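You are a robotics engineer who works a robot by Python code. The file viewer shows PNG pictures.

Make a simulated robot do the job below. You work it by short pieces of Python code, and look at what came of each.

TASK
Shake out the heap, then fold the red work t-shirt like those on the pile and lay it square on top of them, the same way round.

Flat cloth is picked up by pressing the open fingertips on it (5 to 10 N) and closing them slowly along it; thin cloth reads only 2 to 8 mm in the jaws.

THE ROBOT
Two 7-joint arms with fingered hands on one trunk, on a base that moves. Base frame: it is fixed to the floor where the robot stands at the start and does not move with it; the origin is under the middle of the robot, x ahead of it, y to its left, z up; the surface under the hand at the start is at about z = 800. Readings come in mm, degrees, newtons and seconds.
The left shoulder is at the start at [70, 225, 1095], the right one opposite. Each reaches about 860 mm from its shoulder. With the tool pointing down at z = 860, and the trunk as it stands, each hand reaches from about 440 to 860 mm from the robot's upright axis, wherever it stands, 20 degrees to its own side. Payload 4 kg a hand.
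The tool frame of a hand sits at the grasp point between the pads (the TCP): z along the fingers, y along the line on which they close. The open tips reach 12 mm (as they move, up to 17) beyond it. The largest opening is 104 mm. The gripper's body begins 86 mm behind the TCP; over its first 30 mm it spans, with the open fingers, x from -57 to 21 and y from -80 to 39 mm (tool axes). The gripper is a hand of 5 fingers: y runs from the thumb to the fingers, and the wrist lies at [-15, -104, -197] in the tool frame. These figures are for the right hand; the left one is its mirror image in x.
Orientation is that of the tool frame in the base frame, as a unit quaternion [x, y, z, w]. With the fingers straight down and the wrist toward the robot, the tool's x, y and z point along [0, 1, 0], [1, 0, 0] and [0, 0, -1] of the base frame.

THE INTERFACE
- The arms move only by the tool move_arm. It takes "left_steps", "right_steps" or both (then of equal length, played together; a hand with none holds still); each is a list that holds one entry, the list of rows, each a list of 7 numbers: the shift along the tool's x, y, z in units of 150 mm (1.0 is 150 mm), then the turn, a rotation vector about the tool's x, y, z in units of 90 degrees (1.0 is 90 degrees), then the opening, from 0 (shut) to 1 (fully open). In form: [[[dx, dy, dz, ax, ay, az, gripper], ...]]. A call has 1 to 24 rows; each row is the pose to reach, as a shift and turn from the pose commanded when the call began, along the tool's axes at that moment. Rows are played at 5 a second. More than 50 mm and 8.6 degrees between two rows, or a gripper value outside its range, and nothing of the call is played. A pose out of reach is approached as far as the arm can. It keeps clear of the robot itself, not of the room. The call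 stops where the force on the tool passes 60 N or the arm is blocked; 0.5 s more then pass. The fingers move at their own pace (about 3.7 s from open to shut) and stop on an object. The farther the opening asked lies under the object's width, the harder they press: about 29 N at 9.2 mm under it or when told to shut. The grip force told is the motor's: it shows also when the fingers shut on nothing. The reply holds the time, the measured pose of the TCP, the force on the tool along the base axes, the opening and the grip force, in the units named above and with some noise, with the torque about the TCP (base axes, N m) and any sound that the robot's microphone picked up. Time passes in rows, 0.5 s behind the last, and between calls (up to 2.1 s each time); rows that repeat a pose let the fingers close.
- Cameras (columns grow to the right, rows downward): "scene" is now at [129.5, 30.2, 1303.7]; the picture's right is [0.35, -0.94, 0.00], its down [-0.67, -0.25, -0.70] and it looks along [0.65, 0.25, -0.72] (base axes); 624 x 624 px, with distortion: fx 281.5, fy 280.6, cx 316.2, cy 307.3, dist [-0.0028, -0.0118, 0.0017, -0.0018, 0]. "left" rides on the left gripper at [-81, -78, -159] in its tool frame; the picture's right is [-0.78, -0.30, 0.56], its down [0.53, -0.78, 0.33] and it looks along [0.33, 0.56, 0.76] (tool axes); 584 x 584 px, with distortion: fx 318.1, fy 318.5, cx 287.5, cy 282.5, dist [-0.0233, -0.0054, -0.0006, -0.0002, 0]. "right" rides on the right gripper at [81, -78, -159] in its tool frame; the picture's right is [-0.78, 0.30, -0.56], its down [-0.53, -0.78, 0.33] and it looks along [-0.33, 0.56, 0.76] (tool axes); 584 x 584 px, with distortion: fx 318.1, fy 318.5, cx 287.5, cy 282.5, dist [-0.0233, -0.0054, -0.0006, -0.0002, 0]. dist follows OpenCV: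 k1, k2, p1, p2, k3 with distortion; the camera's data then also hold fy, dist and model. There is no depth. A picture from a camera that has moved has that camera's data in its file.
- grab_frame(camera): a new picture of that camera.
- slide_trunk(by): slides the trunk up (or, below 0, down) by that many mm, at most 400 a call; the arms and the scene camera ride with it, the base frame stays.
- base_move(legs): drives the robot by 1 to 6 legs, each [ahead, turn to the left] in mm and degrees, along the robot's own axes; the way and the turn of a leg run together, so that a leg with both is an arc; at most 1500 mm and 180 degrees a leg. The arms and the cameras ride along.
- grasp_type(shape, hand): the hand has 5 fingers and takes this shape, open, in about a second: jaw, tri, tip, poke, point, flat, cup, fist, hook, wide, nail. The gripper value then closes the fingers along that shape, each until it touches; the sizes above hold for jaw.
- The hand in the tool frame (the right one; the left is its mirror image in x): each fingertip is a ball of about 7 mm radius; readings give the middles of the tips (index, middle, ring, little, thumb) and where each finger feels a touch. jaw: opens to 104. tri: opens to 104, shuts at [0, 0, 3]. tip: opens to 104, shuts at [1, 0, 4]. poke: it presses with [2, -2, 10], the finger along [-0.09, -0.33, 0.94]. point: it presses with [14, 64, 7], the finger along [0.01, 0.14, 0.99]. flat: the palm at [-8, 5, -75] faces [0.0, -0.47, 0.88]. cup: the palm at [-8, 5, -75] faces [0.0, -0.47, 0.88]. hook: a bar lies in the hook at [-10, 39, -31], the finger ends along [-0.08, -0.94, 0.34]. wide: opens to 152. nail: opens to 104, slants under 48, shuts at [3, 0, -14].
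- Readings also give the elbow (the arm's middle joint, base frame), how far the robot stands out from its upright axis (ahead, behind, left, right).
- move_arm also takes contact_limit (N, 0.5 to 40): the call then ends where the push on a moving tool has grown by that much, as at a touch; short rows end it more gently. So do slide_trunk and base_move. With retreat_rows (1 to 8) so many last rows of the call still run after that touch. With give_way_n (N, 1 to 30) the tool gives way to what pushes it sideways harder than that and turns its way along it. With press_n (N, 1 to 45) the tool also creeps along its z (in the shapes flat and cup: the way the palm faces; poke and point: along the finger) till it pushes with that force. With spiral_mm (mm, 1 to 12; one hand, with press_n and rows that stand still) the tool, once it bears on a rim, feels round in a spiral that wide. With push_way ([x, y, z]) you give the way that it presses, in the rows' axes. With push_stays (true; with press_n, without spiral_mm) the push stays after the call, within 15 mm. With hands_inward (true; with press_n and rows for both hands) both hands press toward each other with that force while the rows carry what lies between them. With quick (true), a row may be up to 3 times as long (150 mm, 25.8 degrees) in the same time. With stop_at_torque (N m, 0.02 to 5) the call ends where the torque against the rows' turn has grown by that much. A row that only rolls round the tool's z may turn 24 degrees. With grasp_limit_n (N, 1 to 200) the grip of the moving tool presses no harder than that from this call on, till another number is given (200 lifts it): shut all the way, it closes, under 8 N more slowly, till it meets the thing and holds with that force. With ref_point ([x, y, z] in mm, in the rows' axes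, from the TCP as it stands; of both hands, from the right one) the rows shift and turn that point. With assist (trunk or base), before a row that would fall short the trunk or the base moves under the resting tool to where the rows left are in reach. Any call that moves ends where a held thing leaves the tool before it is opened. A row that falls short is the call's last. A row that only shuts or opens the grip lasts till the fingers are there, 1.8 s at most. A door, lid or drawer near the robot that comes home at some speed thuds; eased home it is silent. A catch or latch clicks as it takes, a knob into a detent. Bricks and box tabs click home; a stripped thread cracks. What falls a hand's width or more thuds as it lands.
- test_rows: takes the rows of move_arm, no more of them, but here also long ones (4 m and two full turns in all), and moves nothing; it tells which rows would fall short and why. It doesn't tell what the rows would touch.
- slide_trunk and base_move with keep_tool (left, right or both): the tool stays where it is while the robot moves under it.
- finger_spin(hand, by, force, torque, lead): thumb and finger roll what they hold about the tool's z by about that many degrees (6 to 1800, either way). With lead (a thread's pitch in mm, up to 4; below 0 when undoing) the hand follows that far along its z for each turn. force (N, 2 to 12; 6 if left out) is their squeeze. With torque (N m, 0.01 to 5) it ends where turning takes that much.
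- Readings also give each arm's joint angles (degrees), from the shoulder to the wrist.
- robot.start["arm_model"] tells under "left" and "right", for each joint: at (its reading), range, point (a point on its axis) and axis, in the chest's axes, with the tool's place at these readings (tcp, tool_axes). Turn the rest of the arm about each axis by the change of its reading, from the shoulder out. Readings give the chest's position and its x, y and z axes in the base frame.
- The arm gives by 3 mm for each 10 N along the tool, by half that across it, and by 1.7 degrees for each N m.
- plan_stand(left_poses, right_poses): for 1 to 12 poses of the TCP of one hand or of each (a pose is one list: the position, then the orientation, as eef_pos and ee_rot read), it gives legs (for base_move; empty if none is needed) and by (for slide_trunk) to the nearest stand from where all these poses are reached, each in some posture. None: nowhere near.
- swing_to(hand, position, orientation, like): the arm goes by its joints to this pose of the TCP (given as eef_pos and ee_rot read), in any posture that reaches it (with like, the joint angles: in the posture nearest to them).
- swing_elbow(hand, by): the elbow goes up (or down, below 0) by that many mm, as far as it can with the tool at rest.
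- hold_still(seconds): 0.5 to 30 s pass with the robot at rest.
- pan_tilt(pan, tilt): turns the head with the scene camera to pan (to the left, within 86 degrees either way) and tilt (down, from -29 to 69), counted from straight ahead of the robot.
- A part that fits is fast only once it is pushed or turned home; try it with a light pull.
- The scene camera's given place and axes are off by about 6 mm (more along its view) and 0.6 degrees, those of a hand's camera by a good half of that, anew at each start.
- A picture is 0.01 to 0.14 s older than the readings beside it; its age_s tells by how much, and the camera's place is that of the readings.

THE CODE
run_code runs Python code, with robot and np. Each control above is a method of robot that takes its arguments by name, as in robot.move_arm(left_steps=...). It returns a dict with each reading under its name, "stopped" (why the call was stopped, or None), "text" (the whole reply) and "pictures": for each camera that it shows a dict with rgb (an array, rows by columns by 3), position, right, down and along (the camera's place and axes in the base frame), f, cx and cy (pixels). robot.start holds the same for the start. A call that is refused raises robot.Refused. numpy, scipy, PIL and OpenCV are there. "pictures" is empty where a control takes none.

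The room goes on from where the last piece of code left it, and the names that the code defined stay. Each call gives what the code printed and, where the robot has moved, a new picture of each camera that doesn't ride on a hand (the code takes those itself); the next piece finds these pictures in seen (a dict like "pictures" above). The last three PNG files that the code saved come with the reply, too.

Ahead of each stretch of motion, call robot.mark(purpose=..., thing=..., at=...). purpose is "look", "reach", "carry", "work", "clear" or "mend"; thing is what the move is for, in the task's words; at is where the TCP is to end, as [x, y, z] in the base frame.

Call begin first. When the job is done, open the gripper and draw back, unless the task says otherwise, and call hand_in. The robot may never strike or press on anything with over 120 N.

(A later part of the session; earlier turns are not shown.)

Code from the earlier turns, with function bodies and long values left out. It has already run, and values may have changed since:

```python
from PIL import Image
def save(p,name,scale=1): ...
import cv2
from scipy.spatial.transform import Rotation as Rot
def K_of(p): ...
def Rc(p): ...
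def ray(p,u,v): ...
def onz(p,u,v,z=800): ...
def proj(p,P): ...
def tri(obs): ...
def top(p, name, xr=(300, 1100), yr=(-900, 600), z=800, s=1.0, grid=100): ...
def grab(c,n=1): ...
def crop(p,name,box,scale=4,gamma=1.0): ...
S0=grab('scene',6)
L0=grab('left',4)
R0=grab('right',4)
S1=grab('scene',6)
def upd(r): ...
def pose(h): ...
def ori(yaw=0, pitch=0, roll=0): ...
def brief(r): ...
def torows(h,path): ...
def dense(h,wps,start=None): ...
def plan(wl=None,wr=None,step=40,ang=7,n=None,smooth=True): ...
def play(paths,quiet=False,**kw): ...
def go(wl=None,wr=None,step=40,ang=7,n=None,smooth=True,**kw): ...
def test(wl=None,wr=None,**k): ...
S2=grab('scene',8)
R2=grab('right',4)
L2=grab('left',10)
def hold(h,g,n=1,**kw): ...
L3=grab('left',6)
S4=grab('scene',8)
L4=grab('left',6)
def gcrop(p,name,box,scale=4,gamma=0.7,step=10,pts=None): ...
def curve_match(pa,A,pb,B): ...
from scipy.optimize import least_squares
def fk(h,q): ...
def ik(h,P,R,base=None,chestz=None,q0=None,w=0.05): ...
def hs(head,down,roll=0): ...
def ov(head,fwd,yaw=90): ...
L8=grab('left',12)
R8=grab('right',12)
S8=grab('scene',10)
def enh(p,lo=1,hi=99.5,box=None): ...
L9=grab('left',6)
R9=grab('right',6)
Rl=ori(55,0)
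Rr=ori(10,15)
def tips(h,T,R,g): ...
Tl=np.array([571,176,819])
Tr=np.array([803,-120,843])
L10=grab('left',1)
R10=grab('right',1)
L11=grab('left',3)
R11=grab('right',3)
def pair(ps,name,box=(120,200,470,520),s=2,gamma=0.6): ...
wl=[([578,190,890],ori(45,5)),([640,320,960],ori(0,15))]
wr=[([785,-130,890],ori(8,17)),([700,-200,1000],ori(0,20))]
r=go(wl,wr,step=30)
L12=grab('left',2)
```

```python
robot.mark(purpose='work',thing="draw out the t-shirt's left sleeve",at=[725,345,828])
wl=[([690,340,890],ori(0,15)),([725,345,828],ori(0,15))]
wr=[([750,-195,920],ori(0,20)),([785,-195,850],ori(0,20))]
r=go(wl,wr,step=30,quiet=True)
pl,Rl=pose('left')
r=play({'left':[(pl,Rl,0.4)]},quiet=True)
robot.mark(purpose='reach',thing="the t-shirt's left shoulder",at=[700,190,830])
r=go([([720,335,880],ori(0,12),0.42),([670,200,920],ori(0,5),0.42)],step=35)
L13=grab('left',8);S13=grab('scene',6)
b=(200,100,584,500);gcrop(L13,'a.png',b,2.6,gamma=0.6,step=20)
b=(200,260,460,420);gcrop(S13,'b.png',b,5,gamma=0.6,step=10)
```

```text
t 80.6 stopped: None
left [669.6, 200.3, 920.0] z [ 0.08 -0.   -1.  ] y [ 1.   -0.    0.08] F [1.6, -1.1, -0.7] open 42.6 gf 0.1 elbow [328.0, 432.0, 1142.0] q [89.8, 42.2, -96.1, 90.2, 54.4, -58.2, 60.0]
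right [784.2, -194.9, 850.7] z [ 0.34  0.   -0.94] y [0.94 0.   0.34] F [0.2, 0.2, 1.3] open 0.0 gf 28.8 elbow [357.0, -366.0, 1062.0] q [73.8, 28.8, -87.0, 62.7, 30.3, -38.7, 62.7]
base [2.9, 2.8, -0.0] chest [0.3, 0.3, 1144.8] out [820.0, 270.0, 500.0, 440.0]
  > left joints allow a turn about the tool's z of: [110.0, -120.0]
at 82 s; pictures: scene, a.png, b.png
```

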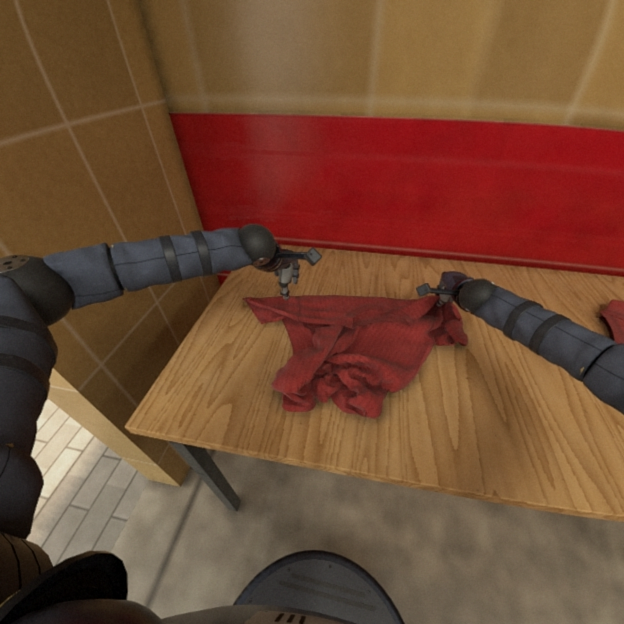

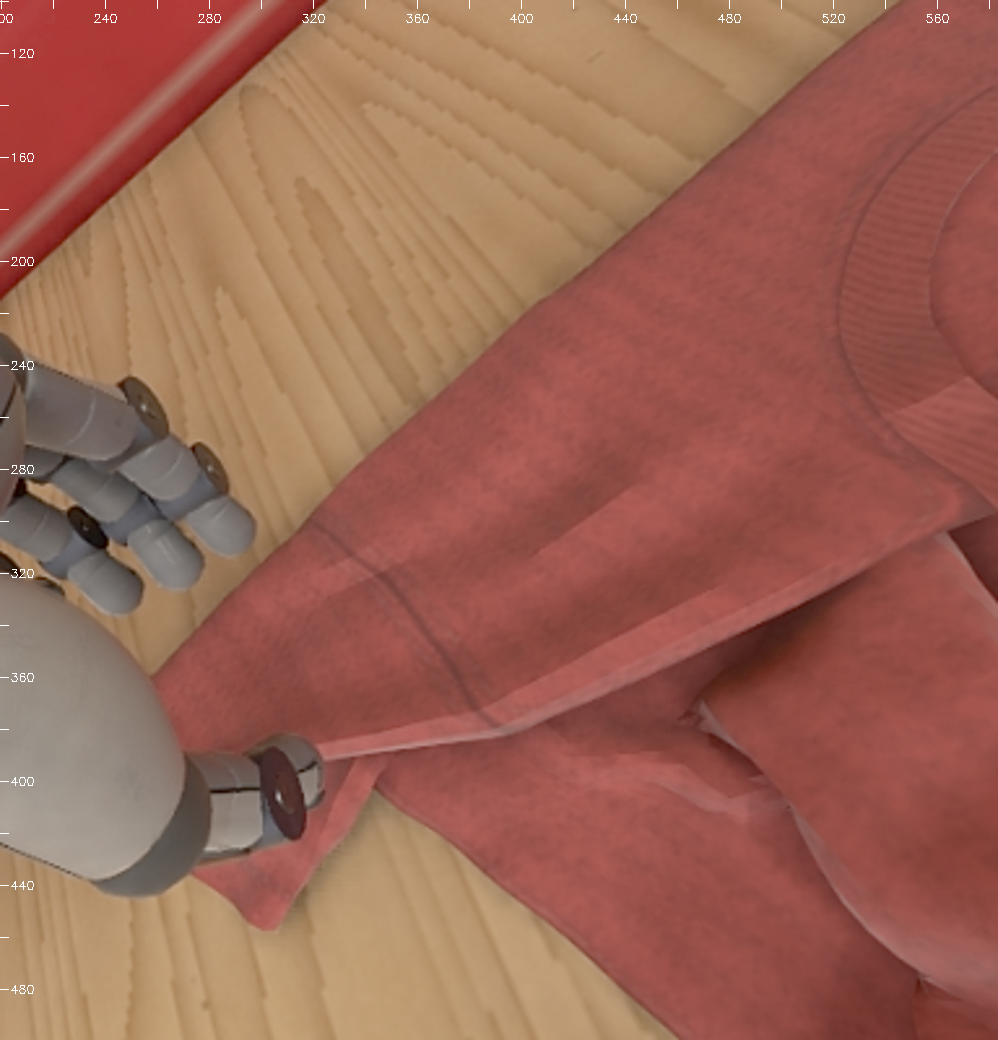

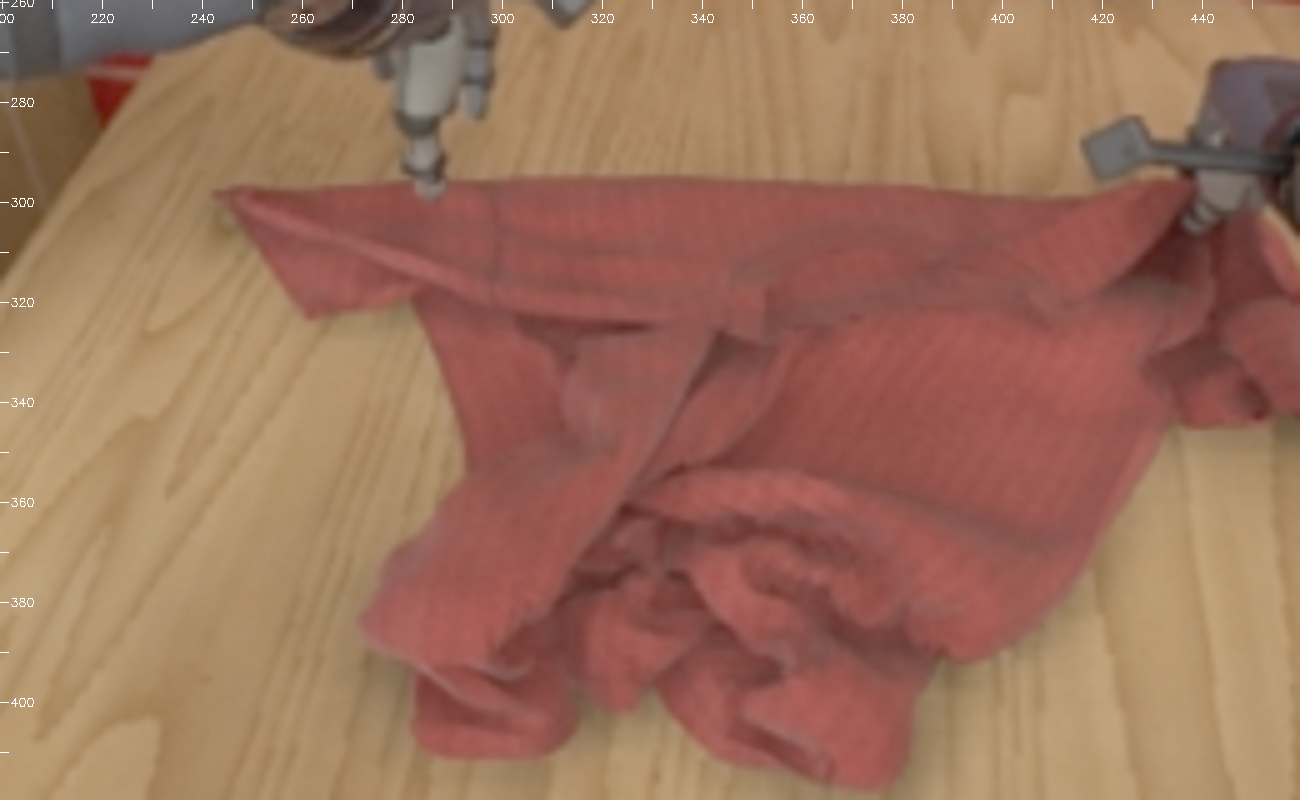

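```python
print('tip',tri([(L13,393,381),(S13,299,320.5)]))
print('fold',tri([(L13,319,299),(S13,297,296)]))
print('armpit',tri([(L13,344,403),(S13,283,320)]))
print('cuff low',tri([(L13,302,457),(S13,261.5,323)]))
print('neck',tri([(L13,568,301),(S13,345,325)]))
for uv in [(393,381),(440,362)]:
    print([onz(L13,*uv,z).round() for z in (805,815,825)])
print(onz(S13,283,320,802),onz(L13,344,403,802),onz(S13,261.5,323,802),onz(L13,302,457,802))
```

```text
tip (array([648.77864609, 175.36785612, 829.45683426]), [array([ 0.2, -0.1]), array([-0.1, -0. ])])
fold (array([748.37322804, 206.7127482 , 827.74029218]), [array([-0.8,  0.3]), array([0.3, 0.1])])
armpit (array([654.01353872, 222.89366639, 816.79572445]), [array([ 0.7, -0.2]), array([-0.2, -0.1])])
cuff low (array([629.4107951 , 275.19171336, 818.13787635]), [array([ 0.2, -0. ]), array([-0., -0.])])
neck (array([642.18968391,  55.05910515, 842.57677152]), [array([ 3.6, -5.5]), array([-1.3,  0.6])])
[array([656., 181., 805.]), array([653., 179., 815.]), array([650., 177., 825.])]
[array([653., 142., 805.]), array([650., 141., 815.]), array([647., 140., 825.])]
[667.87605512 227.8064245  802.        ] [658.56036145 229.61237239 802.        ] [644.0217076  282.68672239 802.        ] [632.74923483 285.32536224 802.        ]
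at 82 s; pictures: none, as the robot has not moved
```

```python
views={'S0':('s',S0),'S1':('s',S1),'S2':('s',S2),'S4':('s',S4),'S8':('s',S8),'S13':('s',S13),'L0':('l',L0),'L2':('l',L2),'L8':('l',L8),'L9':('l',L9),'L12':('l',L12),'L13':('l',L13),'L4':('l',L4),'R0':('r',R0),'R2':('r',R2),'R8':('r',R8),'R9':('r',R9)}
XR=(300,1100);YR=(-600,470)
def woodview(p):
    im=top(p,None,XR,YR,800,1.0,0).astype(float)
    r_,g_,b_=im[...,0],im[...,1],im[...,2]
    m=((g_>0.55*r_)&(g_<0.82*r_)&(b_<0.62*r_)&(r_>60)).astype(np.uint8)
    m=cv2.erode(cv2.morphologyEx(m,cv2.MORPH_CLOSE,np.ones((3,3))),np.ones((9,9)))
    g=np.log(im.sum(2)+10).astype(np.float32)
    hp=cv2.GaussianBlur(g,(0,0),1.5)-cv2.GaussianBlur(g,(0,0),7)
    return hp,m
WV={k:woodview(v[1]) for k,v in views.items()}
def matchviews(a,b,win=36,sr=26):
    A,ma=WV[a];B,mb=WV[b];out=[]
    for r0 in range(win+sr,A.shape[0]-win-sr,36):
        for c0 in range(win+sr,A.shape[1]-win-sr,36):
            if ma[r0-win:r0+win,c0-win:c0+win].mean()<0.98 or mb[r0-win-8:r0+win+8,c0-win-8:c0+win+8].mean()<0.98: continue
            res=cv2.matchTemplate(B[r0-win-sr:r0+win+sr,c0-win-sr:c0+win+sr],A[r0-win:r0+win,c0-win:c0+win],cv2.TM_CCOEFF_NORMED)
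            _,mx,_,(j,i)=cv2.minMaxLoc(res)
            if mx<0.7 or min(i,j)<5 or max(i,j)>2*sr-5: continue
            if mx-max(res[i-5,j-3:j+4].max(),res[i+5,j-3:j+4].max())<0.025: continue
            di=0.5*(res[i-1,j]-res[i+1,j])/(res[i-1,j]-2*mx+res[i+1,j]);dj=0.5*(res[i,j-1]-res[i,j+1])/(res[i,j-1]-2*mx+res[i,j+1])
            Pa=np.array([XR[1]-r0,YR[1]-c0,800.]);Pb=np.array([XR[1]-(r0+i+di-sr),YR[1]-(c0+j+dj-sr),800.])
            out.append((Pa,Pb))
    return out
M=[];ks=list(views)
for i,a in enumerate(ks):
    for b in ks[i+1:]:
        m=matchviews(a,b)
        if len(m)>=2:
            M+=[(a,b,x,y) for x,y in m]
print(len(M))
def loc(k,P):
    p=views[k][1];d=(P-p['position'])@Rc(p);return d/np.linalg.norm(d)
Da=np.array([loc(a,x) for a,b,x,y in M]);Db=np.array([loc(b,y) for a,b,x,y in M])
ia=np.array([ks.index(m[0]) for m in M]);ib=np.array([ks.index(m[1]) for m in M])
cidx={'s':0,'l':1,'r':2}
def resid(x):
    Rs=[];Os=[]
    for k in ks:
        c,p=views[k];e=x[6*cidx[c]:6*cidx[c]+6];R=Rc(p)
        Rs.append(R@Rot.from_rotvec(np.radians(e[3:])).as_matrix());Os.append(p['position']+R@e[:3])
    Rs=np.array(Rs);Os=np.array(Os)
    def hit(i,D):
        d=np.einsum('nij,nj->ni',Rs[i],D);o=Os[i];return (o+d*((x[18]-o[:,2])/d[:,2])[:,None])[:,:2]
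    e=hit(ia,Da)-hit(ib,Db)
    pri=np.r_[x[0:3]/6,x[3:6]/0.6,x[6:9]/3,x[9:12]/0.35,x[12:15]/3,x[15:18]/0.35]
    return np.r_[(e/[2,1]).ravel(),pri*2]
s=least_squares(resid,np.r_[np.zeros(18),800],loss='soft_l1')
print(s.x[:18].reshape(3,6).round(2),s.x[18]);print(np.median(np.abs(resid(np.r_[np.zeros(18),800]))),np.median(np.abs(resid(s.x))))
CAL=s.x.copy()
```

```text
6163
[[ 2.25 -5.38 -1.06 -0.53 -0.1   0.38]
 [-1.41 -2.44  4.36  0.12  0.02  0.12]
 [-0.11 -0.19  0.84  0.04 -0.03  0.02]] 801.00256128148
1.2093811035155557 0.22797106735418993
at 82 s; pictures: none, as the robot has not moved
```

```python
def fix(p,c):
    if p.get('fixed'): return p
    e=CAL[6*cidx[c[0]]:6*cidx[c[0]]+6];R=Rc(p);R2=R@Rot.from_rotvec(np.radians(e[3:])).as_matrix()
    q=dict(p);q['raw']={k:p[k] for k in('position','right','down','along')};q['position']=p['position']+R@e[:3];q['right'],q['down'],q['along']=R2.T;q['fixed']=True;return q
_grab=grab
def grab(c,n=1): return fix(_grab(c,n),c)
import re
for k in list(globals()):
    if re.fullmatch(r'[SLR]\d+',k) and isinstance(globals()[k],dict): globals()[k]=fix(globals()[k],k[0].lower())
print('tip',tri([(L13,393,381),(S13,299,320.5)]))
print('fold',tri([(L13,319,299),(S13,297,296)]))
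print('armpit',tri([(L13,344,403),(S13,283,320)]))
print('cuff low',tri([(L13,302,457),(S13,261.5,323)]))
print('neck',tri([(L13,568,301),(S13,345,325)]))
print('R tip',tri([(R8,207,231),(S8,415,292),(R9,238,382)]))
# pile corners
c=lambda x,y:(430+x/7,170+y/7); d=lambda x,y:(320+x/7,170+y/7)
print('pile near fold corner',tri([(L3,*c(955,172)),(S2,*d(908,472))]))
print('pile near fold corner bottom',tri([(L3,*c(1005,205)),(S2,*d(915,525))]))
print('pile far shoulder',tri([(L3,*c(120,675)),(S2,*d(125,350))]))
top(L3,'a.png',xr=(500,1000),yr=(-1100,-500),z=828,s=1.6,grid=50)
top(S4,'b.png',xr=(500,1000),yr=(-1100,-500),z=828,s=1.6,grid=50)
```

```text
tip (array([656.59117387, 177.89552589, 819.52037747]), [array([ 0.9, -0.5]), array([-0.3, -0.1])])
fold (array([763.34002234, 211.48131148, 812.54260571]), [array([ 0.2, -0.1]), array([-0.1, -0. ])])
armpit (array([661.73197143, 226.4476717 , 807.31416157]), [array([ 1.7, -0.5]), array([-0.5, -0.2])])
cuff low (array([635.99220085, 279.25343004, 810.45034937]), [array([ 1.3, -0.1]), array([-0.3, -0.3])])
neck (array([649.19582305,  54.30353038, 833.06986098]), [array([ 3.1, -4.9]), array([-1.2,  0.5])])
R tip (array([ 800.47326888, -128.87187713,  854.38366722]), [array([0.7, 0. ]), array([0.4, 0.3]), array([-1.4, -1.9])])
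pile near fold corner (array([ 573.38562095, -926.69532832,  838.98888037]), [array([-0. ,  0.2]), array([ 0.1, -0.1])])
pile near fold corner bottom (array([ 560.81036765, -926.3187015 ,  815.39064271]), [array([-0. ,  0.1]), array([ 0.1, -0.1])])
pile far shoulder (array([ 907.74290582, -701.86844354,  834.10584563]), [array([-0. , -0.2]), array([-0.1,  0.1])])
at 82 s; pictures: a.png, b.png
```

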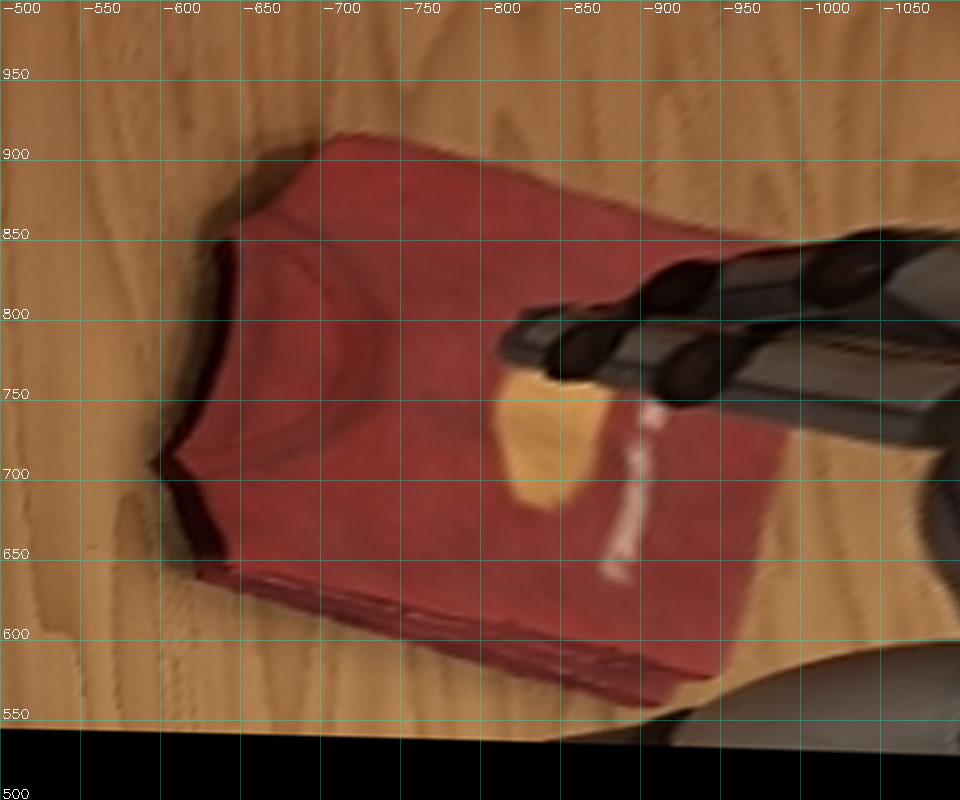

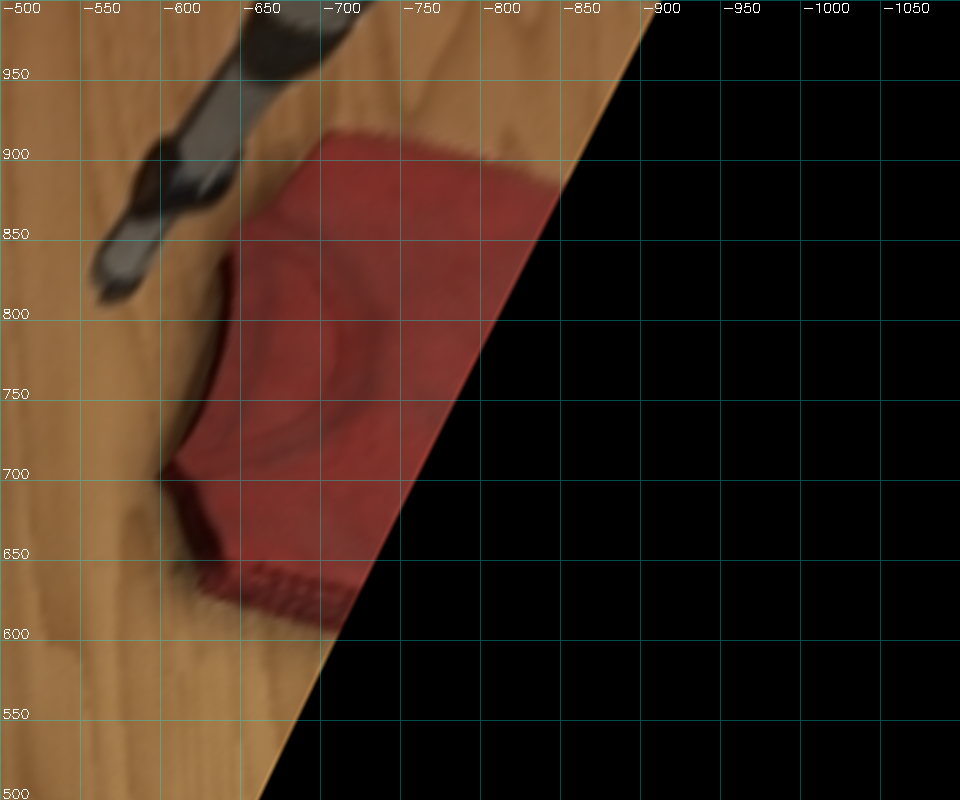

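```python
Tl=np.array([671,172,821]);Rl=ori(-3,7)
r=go([(Tl+[-2,3,30],Rl,0.42),(Tl,Rl,0.42)],step=22,quiet=True)
L14=grab('left',1)
r=play({'left':[(Tl,Rl,0.0)]*2},quiet=True)
if r['left_grasp_force']<15: r=hold('left',0.0,1)
brief(r)
L15=grab('left',2)
pair([L14,L15],'a.png')
```

```text
t 85.6 stopped: None
left [671.4, 172.2, 820.5] z [ 0.12 -0.   -0.99] y [ 0.99 -0.05  0.12] F [0.5, 0.4, -0.2] open 0.0 gf 0.0 elbow [339.0, 410.0, 1090.0] q [79.0, 37.4, -98.6, 85.8, 40.1, -49.5, 68.1]
right [784.2, -195.1, 850.6] z [ 0.34  0.   -0.94] y [0.94 0.   0.34] F [0.1, 0.2, 1.3] open 0.0 gf 28.2 elbow [357.0, -366.0, 1063.0] q [73.7, 28.7, -87.0, 62.6, 30.2, -38.7, 62.7]
base [2.9, 2.8, -0.0] chest [0.3, -0.0, 1145.4] out [820.0, 270.0, 480.0, 440.0]
  > left_mean force: [0.56, 0.42, -0.19]
  > right_mean force: [0.09, 0.19, 1.36]
  > left joints allow a turn about the tool's z of: [30.0, -120.0]
at 86 s; pictures: scene, a.png
```

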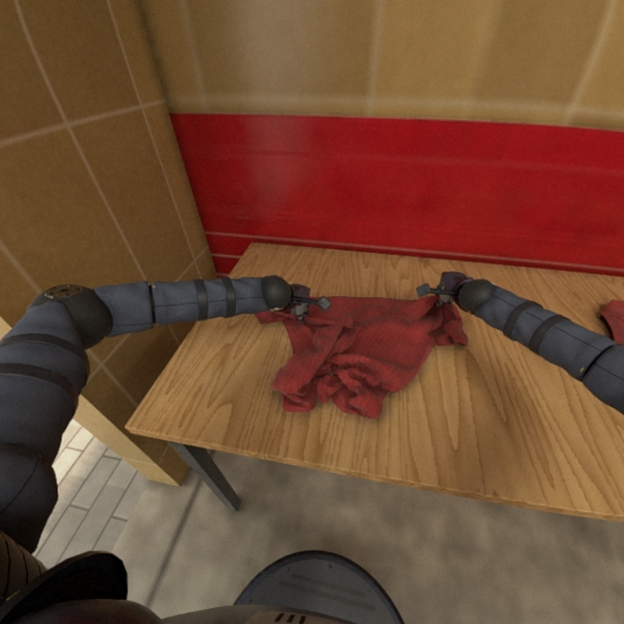

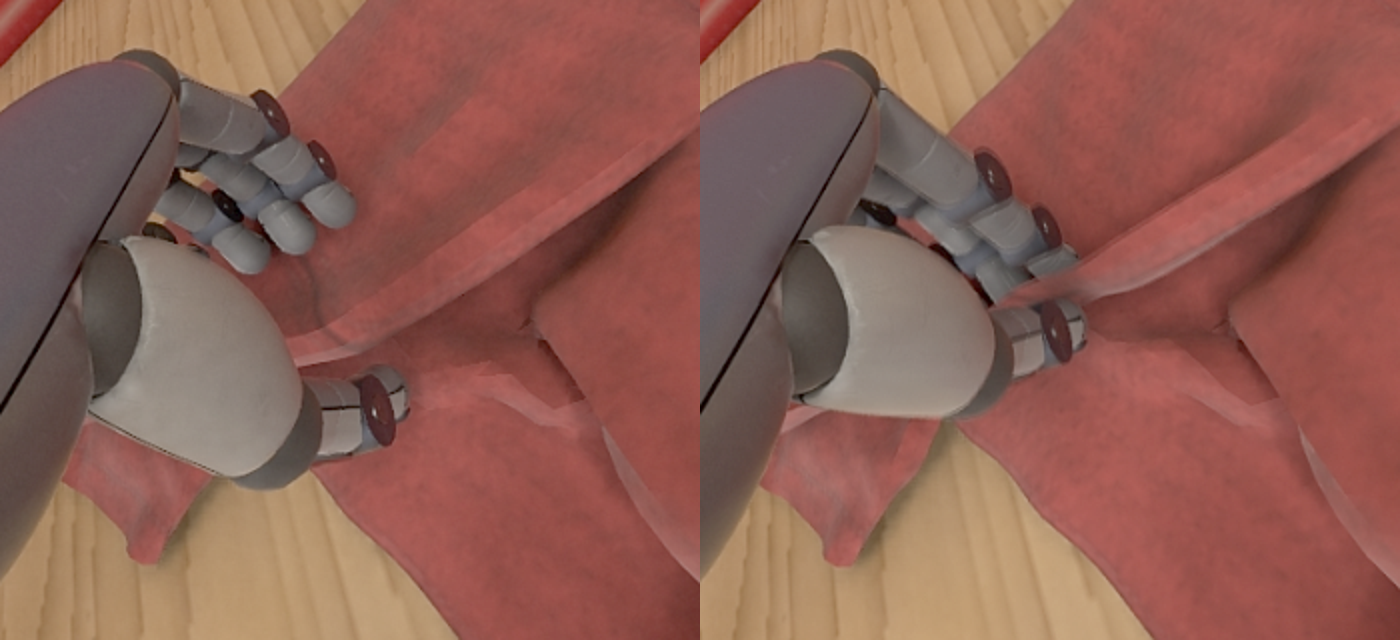

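```python
robot.mark(purpose='work',thing='shake out the t-shirt',at=[560,180,1480])
wl=[([685,175,900],ori(0,12)),([620,180,1080],ori(0,22)),([560,180,1240],ori(0,32))]
wr=[([750,-197,915],ori(0,20)),([635,-202,1080],ori(0,25)),([560,-202,1240],ori(0,32))]
test(wl,wr)
r=go(wl,wr,step=40)
r=upd(robot.slide_trunk(by=240));brief(r)
```

```text
12 rows; every row is in reach
left fingertips at the last pose, as now bent (base frame): [[565.0, 173.0, 1238.0], [565.0, 191.0, 1238.0], [562.0, 208.0, 1241.0], [559.0, 223.0, 1254.0], [552.0, 180.0, 1230.0]]
right fingertips at the last pose, as now bent (base frame): [[565.0, -195.0, 1237.0], [566.0, -211.0, 1236.0], [559.0, -229.0, 1239.0], [555.0, -244.0, 1251.0], [553.0, -201.0, 1231.0]]
t 89.5 stopped: None
left [556.8, 180.4, 1239.0] z [ 0.53 -0.   -0.85] y [0.85 0.   0.53] F [1.7, -0.7, -1.0] open 0.0 gf 29.2 elbow [265.0, 472.0, 1247.0] q [116.8, 51.7, -80.2, 119.2, 55.7, -81.8, 67.9]
right [559.0, -201.1, 1239.8] z [ 0.53 -0.   -0.85] y [ 0.85 -0.    0.53] F [0.2, 0.6, 0.7] open 0.0 gf 28.9 elbow [269.0, -479.0, 1218.0] q [108.3, 53.5, -69.9, 119.0, 53.9, -84.5, 61.9]
base [2.9, 2.8, -0.0] chest [0.4, 0.1, 1145.0] out [580.0, 270.0, 540.0, 550.0]
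  > left joints allow a turn about the tool's z of: [220.0, -120.0]
  > right joints allow a turn about the tool's z of: [120.0, -210.0]
t 93.2 stopped: None
left [557.7, 180.9, 1478.9] z [ 0.53 -0.   -0.85] y [0.85 0.   0.53] F [2.3, -0.2, -1.9] open 0.0 gf 28.9 elbow [265.0, 472.0, 1487.0] q [116.4, 51.7, -79.9, 119.2, 55.5, -81.9, 67.7]
right [560.1, -201.7, 1479.1] z [ 0.53 -0.   -0.85] y [ 0.85 -0.    0.53] F [0.5, 0.8, 0.2] open 0.0 gf 29.0 elbow [269.0, -479.0, 1458.0] q [108.1, 53.6, -69.9, 119.0, 53.8, -84.3, 61.9]
base [2.9, 2.8, -0.0] chest [0.8, 0.1, 1385.6] out [580.0, 270.0, 540.0, 550.0]
at 93 s; pictures: scene
```

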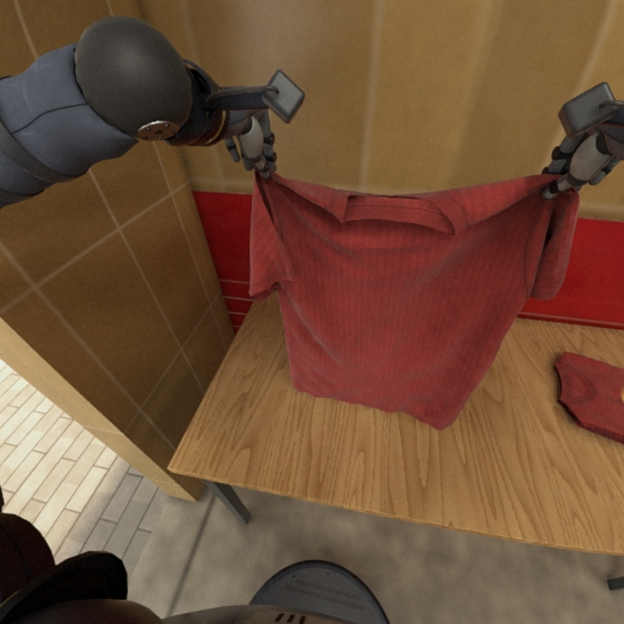

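```python
S16=grab('scene',6);L16=grab('left',2);R16=grab('right',2)
gcrop(S16,'a.png',(230,140,600,450),3.3,gamma=0.65,step=20)
def onx(p,u,v,x):
    d=ray(p,u,v);o=p['position'];return o+d*(x-o[0])/d[0]
for uv in [(296,389),(443,430),(370,405),(280,288),(527,295),(400,195),(345,222),(455,234)]: print(uv,onx(S16,*uv,560).round())
pair([L16,R16],'b.png',box=(0,150,584,584),s=1.2)
```

```text
(296, 389) [560. 170. 873.]
(443, 430) [ 560. -262.  798.]
(370, 405) [560. -46. 861.]
(280, 288) [ 560.  183. 1249.]
(527, 295) [ 560. -251. 1304.]
(400, 195) [ 560.  -16. 1451.]
(345, 222) [ 560.   60. 1403.]
(455, 234) [ 560. -107. 1399.]
at 95 s; pictures: a.png, b.png
```

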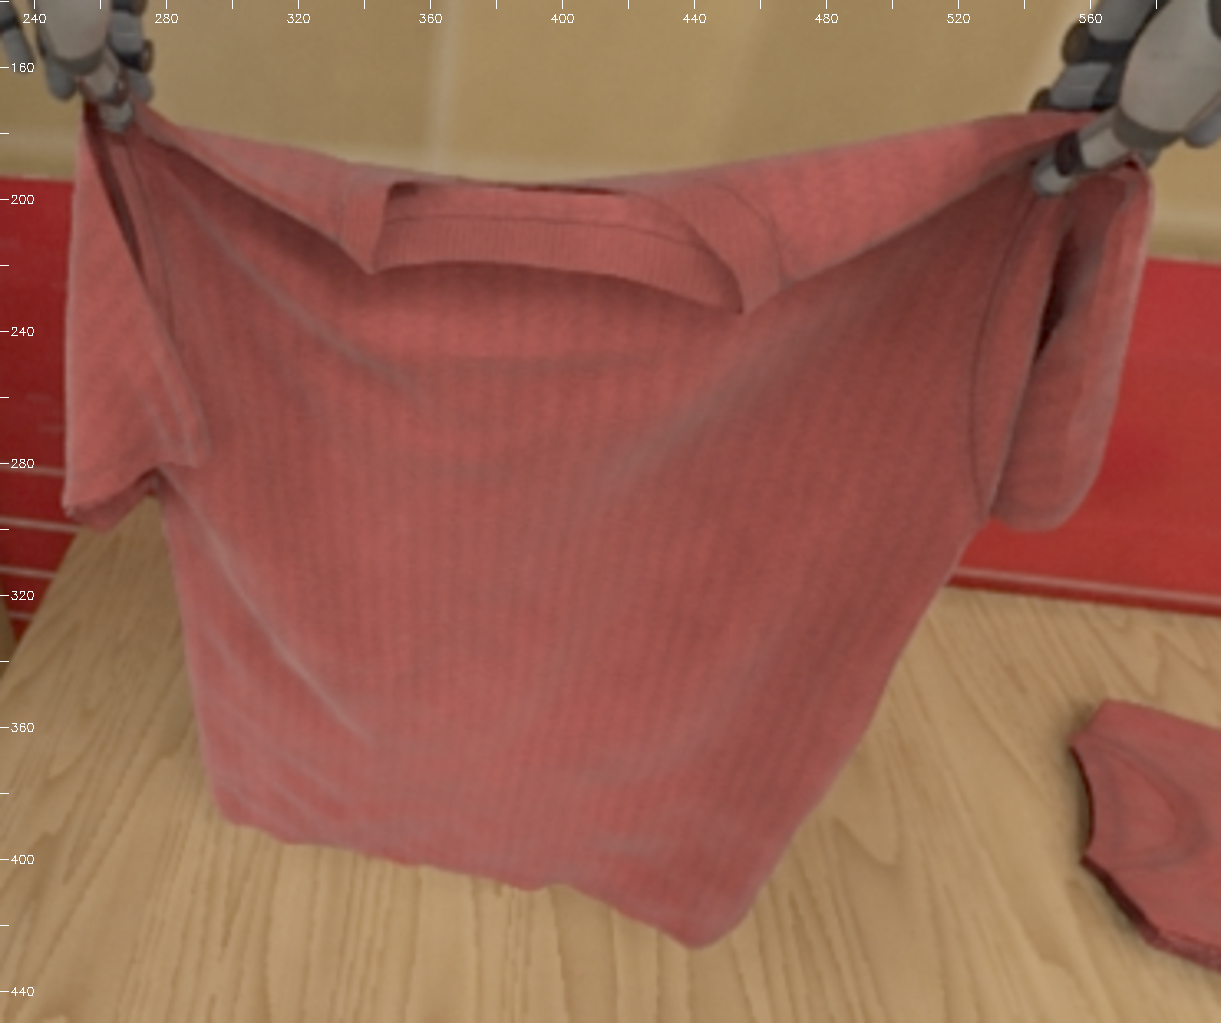

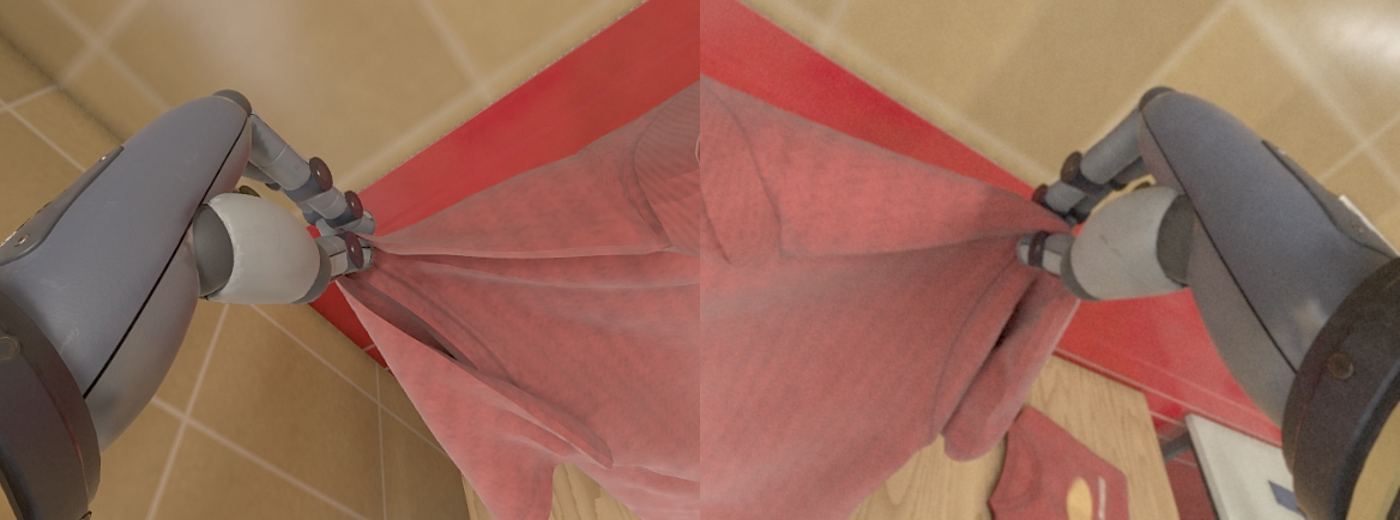

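```python
for uv in [(200,552),(245,552),(280,559),(330,570),(370,587),(412,620),(165,520),(140,483)]:
    print(uv,onz(S0,*uv,800).round(),onz(S0,*uv,900).round(),onz(S0,*uv,1100).round())
print('base front',onz(S0,320,517,300).round(),onz(S0,320,517,200).round(),onz(S4,320,559,300).round(),onz(S4,320,559,200).round())
for uv in [(157,368),(622,526)]: print(onz(S0,*uv,801).round())
print(onz(S1,550,247,801).round(),onz(S1,396,188,801).round(),onz(S0,293,206,801).round())
gcrop(S0,'a.png',(100,470,450,624),3.5,gamma=0.5,step=20)
```

```text
(200, 552) [ 96. 188. 800.] [103. 157. 900.] [ 118.   94. 1100.]
(245, 552) [118. 130. 800.] [121. 110. 900.] [ 127.   71. 1100.]
(280, 559) [128.  82. 800.] [129.  72. 900.] [ 131.   51. 1100.]
(330, 570) [141.  15. 800.] [140.  18. 900.] [ 136.   23. 1100.]
(370, 587) [143. -39. 800.] [141. -25. 900.] [1.37e+02 1.00e+00 1.10e+03]
(412, 620) [131. -95. 800.] [131. -70. 900.] [ 132.  -22. 1100.]
(165, 520) [108. 258. 800.] [113. 213. 900.] [ 123.  123. 1100.]
(140, 483) [132. 327. 800.] [132. 269. 900.] [ 133.  151. 1100.]
base front [248.  66. 300.] [259.  69. 200.] [257.  35. 300.] [266.  36. 200.]
[308. 450. 801.]
[ 325. -377.  801.]
[  361. -1232.   801.] [ 1077. -1211.   801.] [1055.  472.  801.]
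at 95 s; pictures: a.png
```

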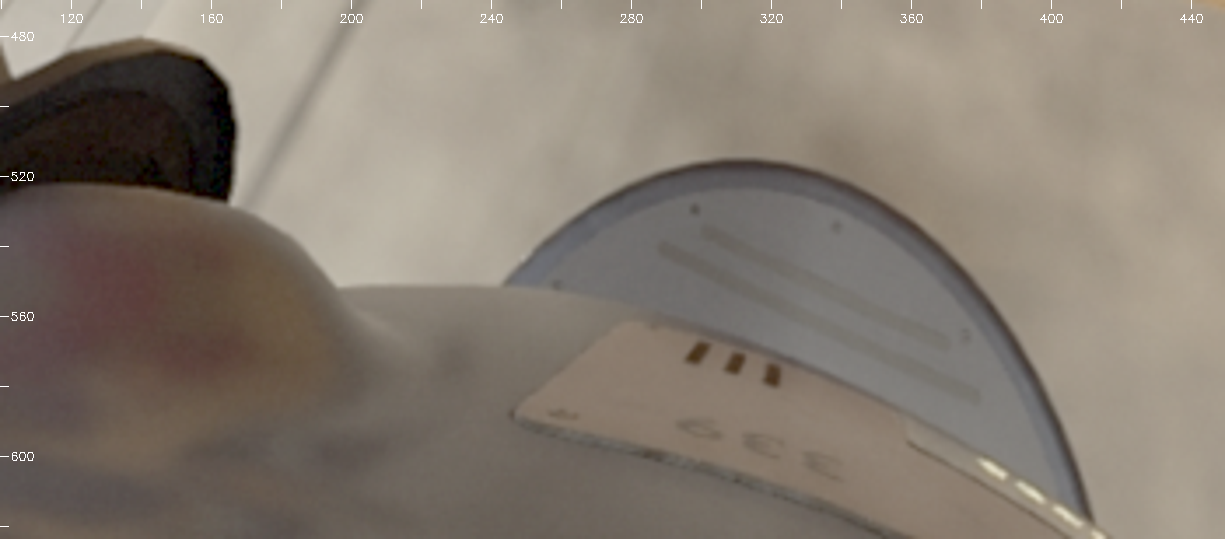

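```python
seq=[(0,50),(25,120),(25,120),(10,30),(10,30),(-15,125),(-15,125),(15,30),(15,30),(-10,110),(-10,110),(0,30),(0,30),(0,30)]
Rr=ori(0,32)
P={'left':[(np.array([558+dx,184,1479+dz]),Rr,0.0) for dx,dz in seq],'right':[(np.array([560+dx,-205,1479+dz]),Rr,0.0) for dx,dz in seq]}
t=robot.test_rows(left_steps=[torows('left',P['left'])],right_steps=[torows('right',P['right'])]);print(t['text'])
robot.mark(purpose='work',thing='shake out the t-shirt',at=[558,184,1509])
r=play(P,quick=True)
```

```text
every row is in reach
left fingertips at the last pose, as now bent (base frame): [[563.0, 176.0, 1508.0], [563.0, 191.0, 1508.0], [558.0, 211.0, 1508.0], [553.0, 226.0, 1521.0], [553.0, 183.0, 1502.0]]
right fingertips at the last pose, as now bent (base frame): [[565.0, -198.0, 1507.0], [566.0, -214.0, 1506.0], [559.0, -232.0, 1509.0], [555.0, -247.0, 1521.0], [553.0, -204.0, 1501.0]]
t 98.8 stopped: None
left [556.4, 183.2, 1509.9] z [ 0.54 -0.   -0.84] y [0.84 0.   0.54] F [1.5, -0.4, -2.0] open 0.0 gf 28.9 elbow [264.0, 467.0, 1500.0] q [119.5, 50.4, -78.7, 115.3, 59.0, -82.6, 64.5]
right [558.9, -204.1, 1509.8] z [ 0.53 -0.   -0.85] y [0.85 0.   0.53] F [0.1, -0.2, 1.1] open 0.0 gf 29.0 elbow [273.0, -473.0, 1468.0] q [110.1, 51.8, -67.2, 114.8, 56.9, -85.9, 57.9]
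base [2.8, 2.8, -0.0] chest [-0.2, 0.1, 1385.5] out [580.0, 270.0, 540.0, 550.0]
  > left_mean force: [1.79, -0.04, -2.39]
  > right_mean force: [0.66, 0.02, 1.01]
  > left joints allow a turn about the tool's z of: [210.0, -140.0]
  > right joints allow a turn about the tool's z of: [130.0, -200.0]
at 99 s; pictures: scene
```

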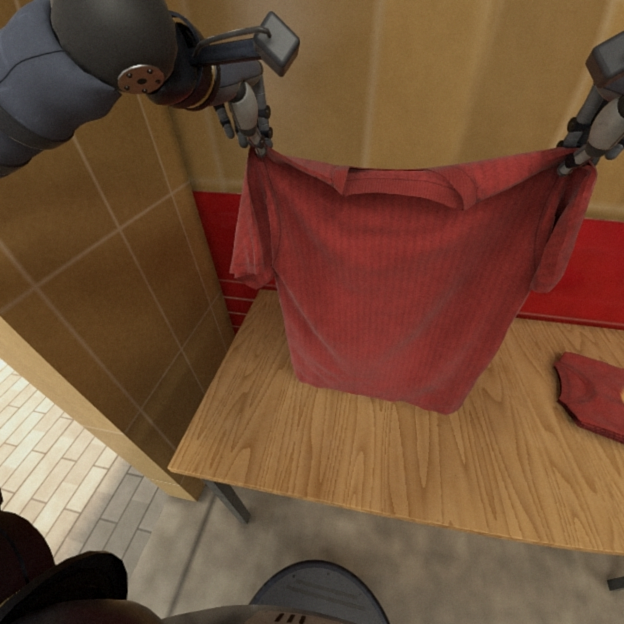

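```python
for x,p in [(435,15),(435,25),(420,25),(420,35),(400,30)]:
    print(x,p,ik('left',[x,190,1470],ori(0,p)),ik('right',[x,-208,1470],ori(0,p)))
    test([([x,190,1470],ori(0,p))],[([x,-208,1470],ori(0,p))])
for cz in (1135,1080):
    print(ik('left',[960,190,820],ori(0,30),base=[130,0,0],chestz=cz))
S17=grab('scene',4)
for uv in [(298,381),(452,413),(370,396)]: print(uv,onx(S17,*uv,558).round())
gcrop(S17,'a.png',(220,130,610,450),3,gamma=0.65,step=20)
```

```text
435 15 {'q': array([126.,  55., -74., 126.,  84., -97.,  70.]), 'ep': np.float64(0.0), 'er': np.float64(0.0), 'elbow': array([ 236.,  486., 1511.]), 'wrist': array([ 283.,  205., 1633.])} {'q': array([ 116.,   57.,  -63.,  126.,   82., -102.,   65.]), 'ep': np.float64(0.0), 'er': np.float64(0.0), 'elbow': array([ 243., -490., 1480.]), 'wrist': array([ 283., -223., 1634.])}
4 rows; every row is in reach
left fingertips at the last pose, as now bent (base frame): [[440.0, 183.0, 1467.0], [441.0, 198.0, 1467.0], [435.0, 218.0, 1469.0], [434.0, 233.0, 1482.0], [430.0, 190.0, 1464.0]]
right fingertips at the last pose, as now bent (base frame): [[441.0, -202.0, 1466.0], [441.0, -218.0, 1465.0], [434.0, -236.0, 1469.0], [434.0, -251.0, 1482.0], [427.0, -208.0, 1463.0]]
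435 25 {'q': array([126.,  58., -74., 134.,  75., -95.,  74.]), 'ep': np.float64(0.0), 'er': np.float64(0.0), 'elbow': array([ 226.,  497., 1502.]), 'wrist': array([ 257.,  205., 1605.])} {'q': array([115.,  61., -62., 134.,  74., -98.,  68.]), 'ep': np.float64(0.0), 'er': np.float64(0.0), 'elbow': array([ 229., -501., 1469.]), 'wrist': array([ 257., -223., 1605.])}
4 rows; every row is in reach
left fingertips at the last pose, as now bent (base frame): [[441.0, 183.0, 1468.0], [442.0, 198.0, 1468.0], [436.0, 218.0, 1469.0], [432.0, 233.0, 1482.0], [431.0, 190.0, 1463.0]]
right fingertips at the last pose, as now bent (base frame): [[441.0, -202.0, 1467.0], [442.0, -218.0, 1466.0], [434.0, -236.0, 1469.0], [432.0, -251.0, 1481.0], [428.0, -208.0, 1462.0]]
420 25 {'q': array([127.,  58., -73., 136.,  78., -96.,  75.]), 'ep': np.float64(0.0), 'er': np.float64(0.0), 'elbow': array([ 221.,  498., 1505.]), 'wrist': array([ 242.,  205., 1605.])} {'q': array([ 116.,   61.,  -61.,  136.,   76., -100.,   69.]), 'ep': np.float64(0.0), 'er': np.float64(0.0), 'elbow': array([ 224., -503., 1472.]), 'wrist': array([ 242., -223., 1605.])}
4 rows; every row is in reach
left fingertips at the last pose, as now bent (base frame): [[426.0, 183.0, 1468.0], [427.0, 198.0, 1468.0], [421.0, 218.0, 1469.0], [417.0, 233.0, 1482.0], [416.0, 190.0, 1463.0]]
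right fingertips at the last pose, as now bent (base frame): [[426.0, -202.0, 1467.0], [427.0, -218.0, 1466.0], [420.0, -236.0, 1469.0], [417.0, -251.0, 1481.0], [413.0, -208.0, 1462.0]]
420 35 {'q': array([126.,  60., -74., 142.,  68., -94.,  79.]), 'ep': np.float64(5.1), 'er': np.float64(0.7), 'elbow': array([ 215.,  504., 1498.]), 'wrist': array([ 226.,  204., 1578.])} {'q': array([114.,  64., -60., 142.,  68., -97.,  72.]), 'ep': np.float64(5.6), 'er': np.float64(0.8), 'elbow': array([ 217., -510., 1460.]), 'wrist': array([ 226., -223., 1579.])}
4 rows; every row is in reach
left fingertips at the last pose, as now bent (base frame): [[426.0, 183.0, 1469.0], [427.0, 198.0, 1469.0], [421.0, 218.0, 1469.0], [415.0, 233.0, 1481.0], [417.0, 190.0, 1462.0]]
right fingertips at the last pose, as now bent (base frame): [[427.0, -202.0, 1468.0], [427.0, -218.0, 1467.0], [420.0, -236.0, 1469.0], [415.0, -251.0, 1480.0], [415.0, -208.0, 1461.0]]
400 30 {'q': array([129.,  60., -72., 142.,  76., -97.,  79.]), 'ep': np.float64(0.2), 'er': np.float64(0.0), 'elbow': array([ 210.,  504., 1504.]), 'wrist': array([ 211.,  205., 1589.])} {'q': array([ 118.,   63.,  -59.,  142.,   76., -100.,   73.]), 'ep': np.float64(0.7), 'er': np.float64(0.1), 'elbow': array([ 212., -510., 1470.]), 'wrist': array([ 212., -223., 1590.])}
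5 rows; every row is in reach
left fingertips at the last pose, as now bent (base frame): [[406.0, 183.0, 1468.0], [407.0, 198.0, 1469.0], [401.0, 218.0, 1469.0], [396.0, 233.0, 1481.0], [396.0, 190.0, 1463.0]]
right fingertips at the last pose, as now bent (base frame): [[406.0, -202.0, 1467.0], [407.0, -218.0, 1466.0], [400.0, -236.0, 1469.0], [396.0, -251.0, 1481.0], [394.0, -208.0, 1461.0]]
{'q': array([ 70.,  20., -87.,  46.,   9., -26.,  79.]), 'ep': np.float64(0.1), 'er': np.float64(0.0), 'elbow': array([ 497.,  322., 1027.]), 'wrist': array([771., 205., 939.])}
{'q': array([ 76.,  24., -89.,  54.,  18., -31.,  74.]), 'ep': np.float64(0.1), 'er': np.float64(0.0), 'elbow': array([ 500.,  342., 1004.]), 'wrist': array([771., 205., 939.])}
(298, 381) [558. 161. 921.]
(452, 413) [ 558. -255.  901.]
(370, 396) [558. -40. 911.]
at 102 s; pictures: scene, a.png
```

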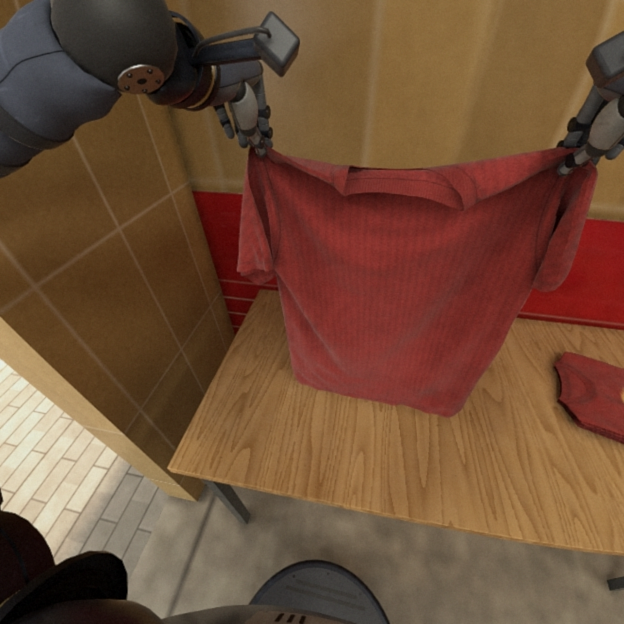

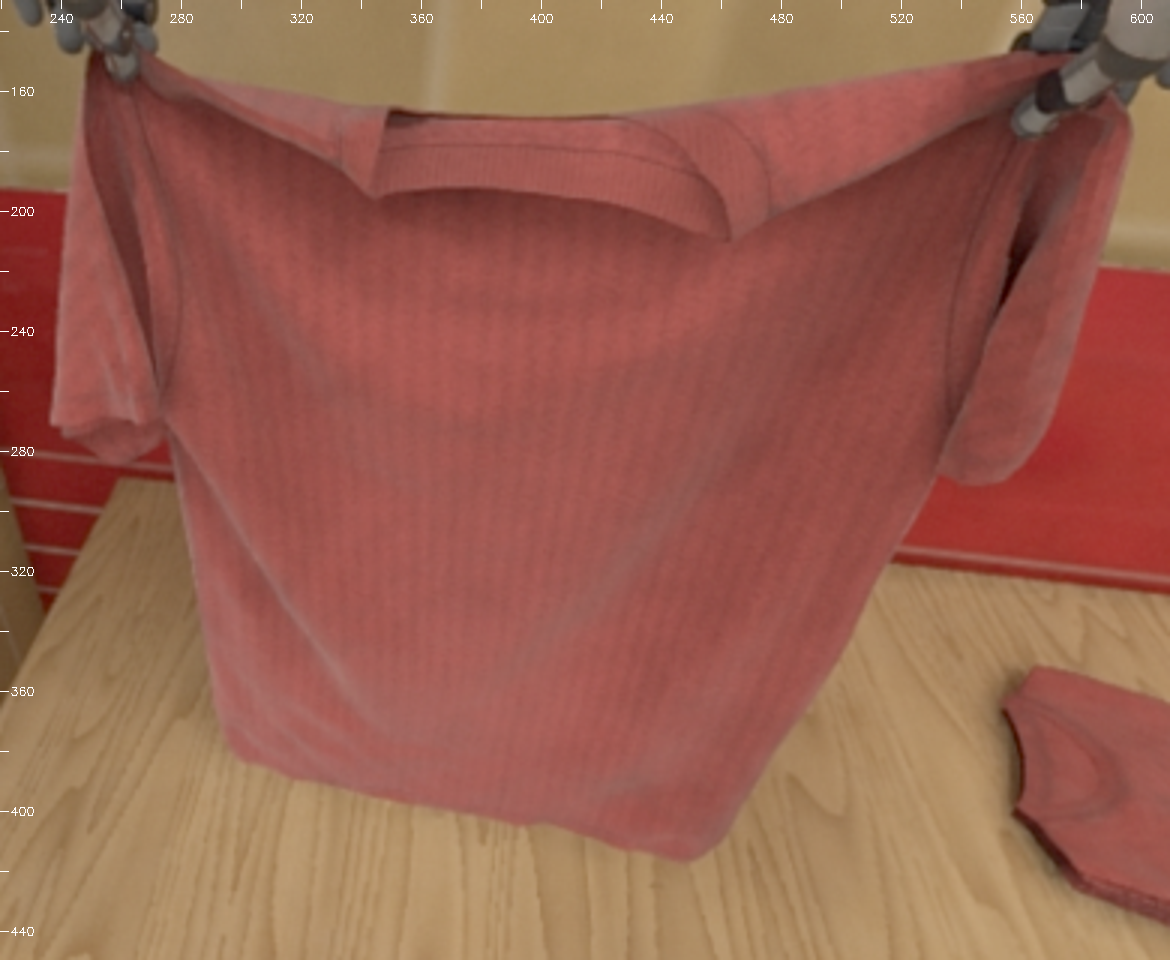

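```python
L17=grab('left',5);R17=grab('right',5)
gcrop(L17,'a.png',(250,300,584,584),3,gamma=0.65,step=20)
gcrop(R17,'b.png',(0,300,334,584),3,gamma=0.65,step=20)
print(proj(L17,[[558,161,921],[558,183,1290]]),proj(R17,[[558,-255,901],[558,-250,1300]]))
```

```text
[[582.56721304 611.62419272]
 [453.51151048 506.03882917]] [[ 44.03784279 625.13009898]
 [178.0605176  514.9358071 ]]
at 102 s; pictures: a.png, b.png
```

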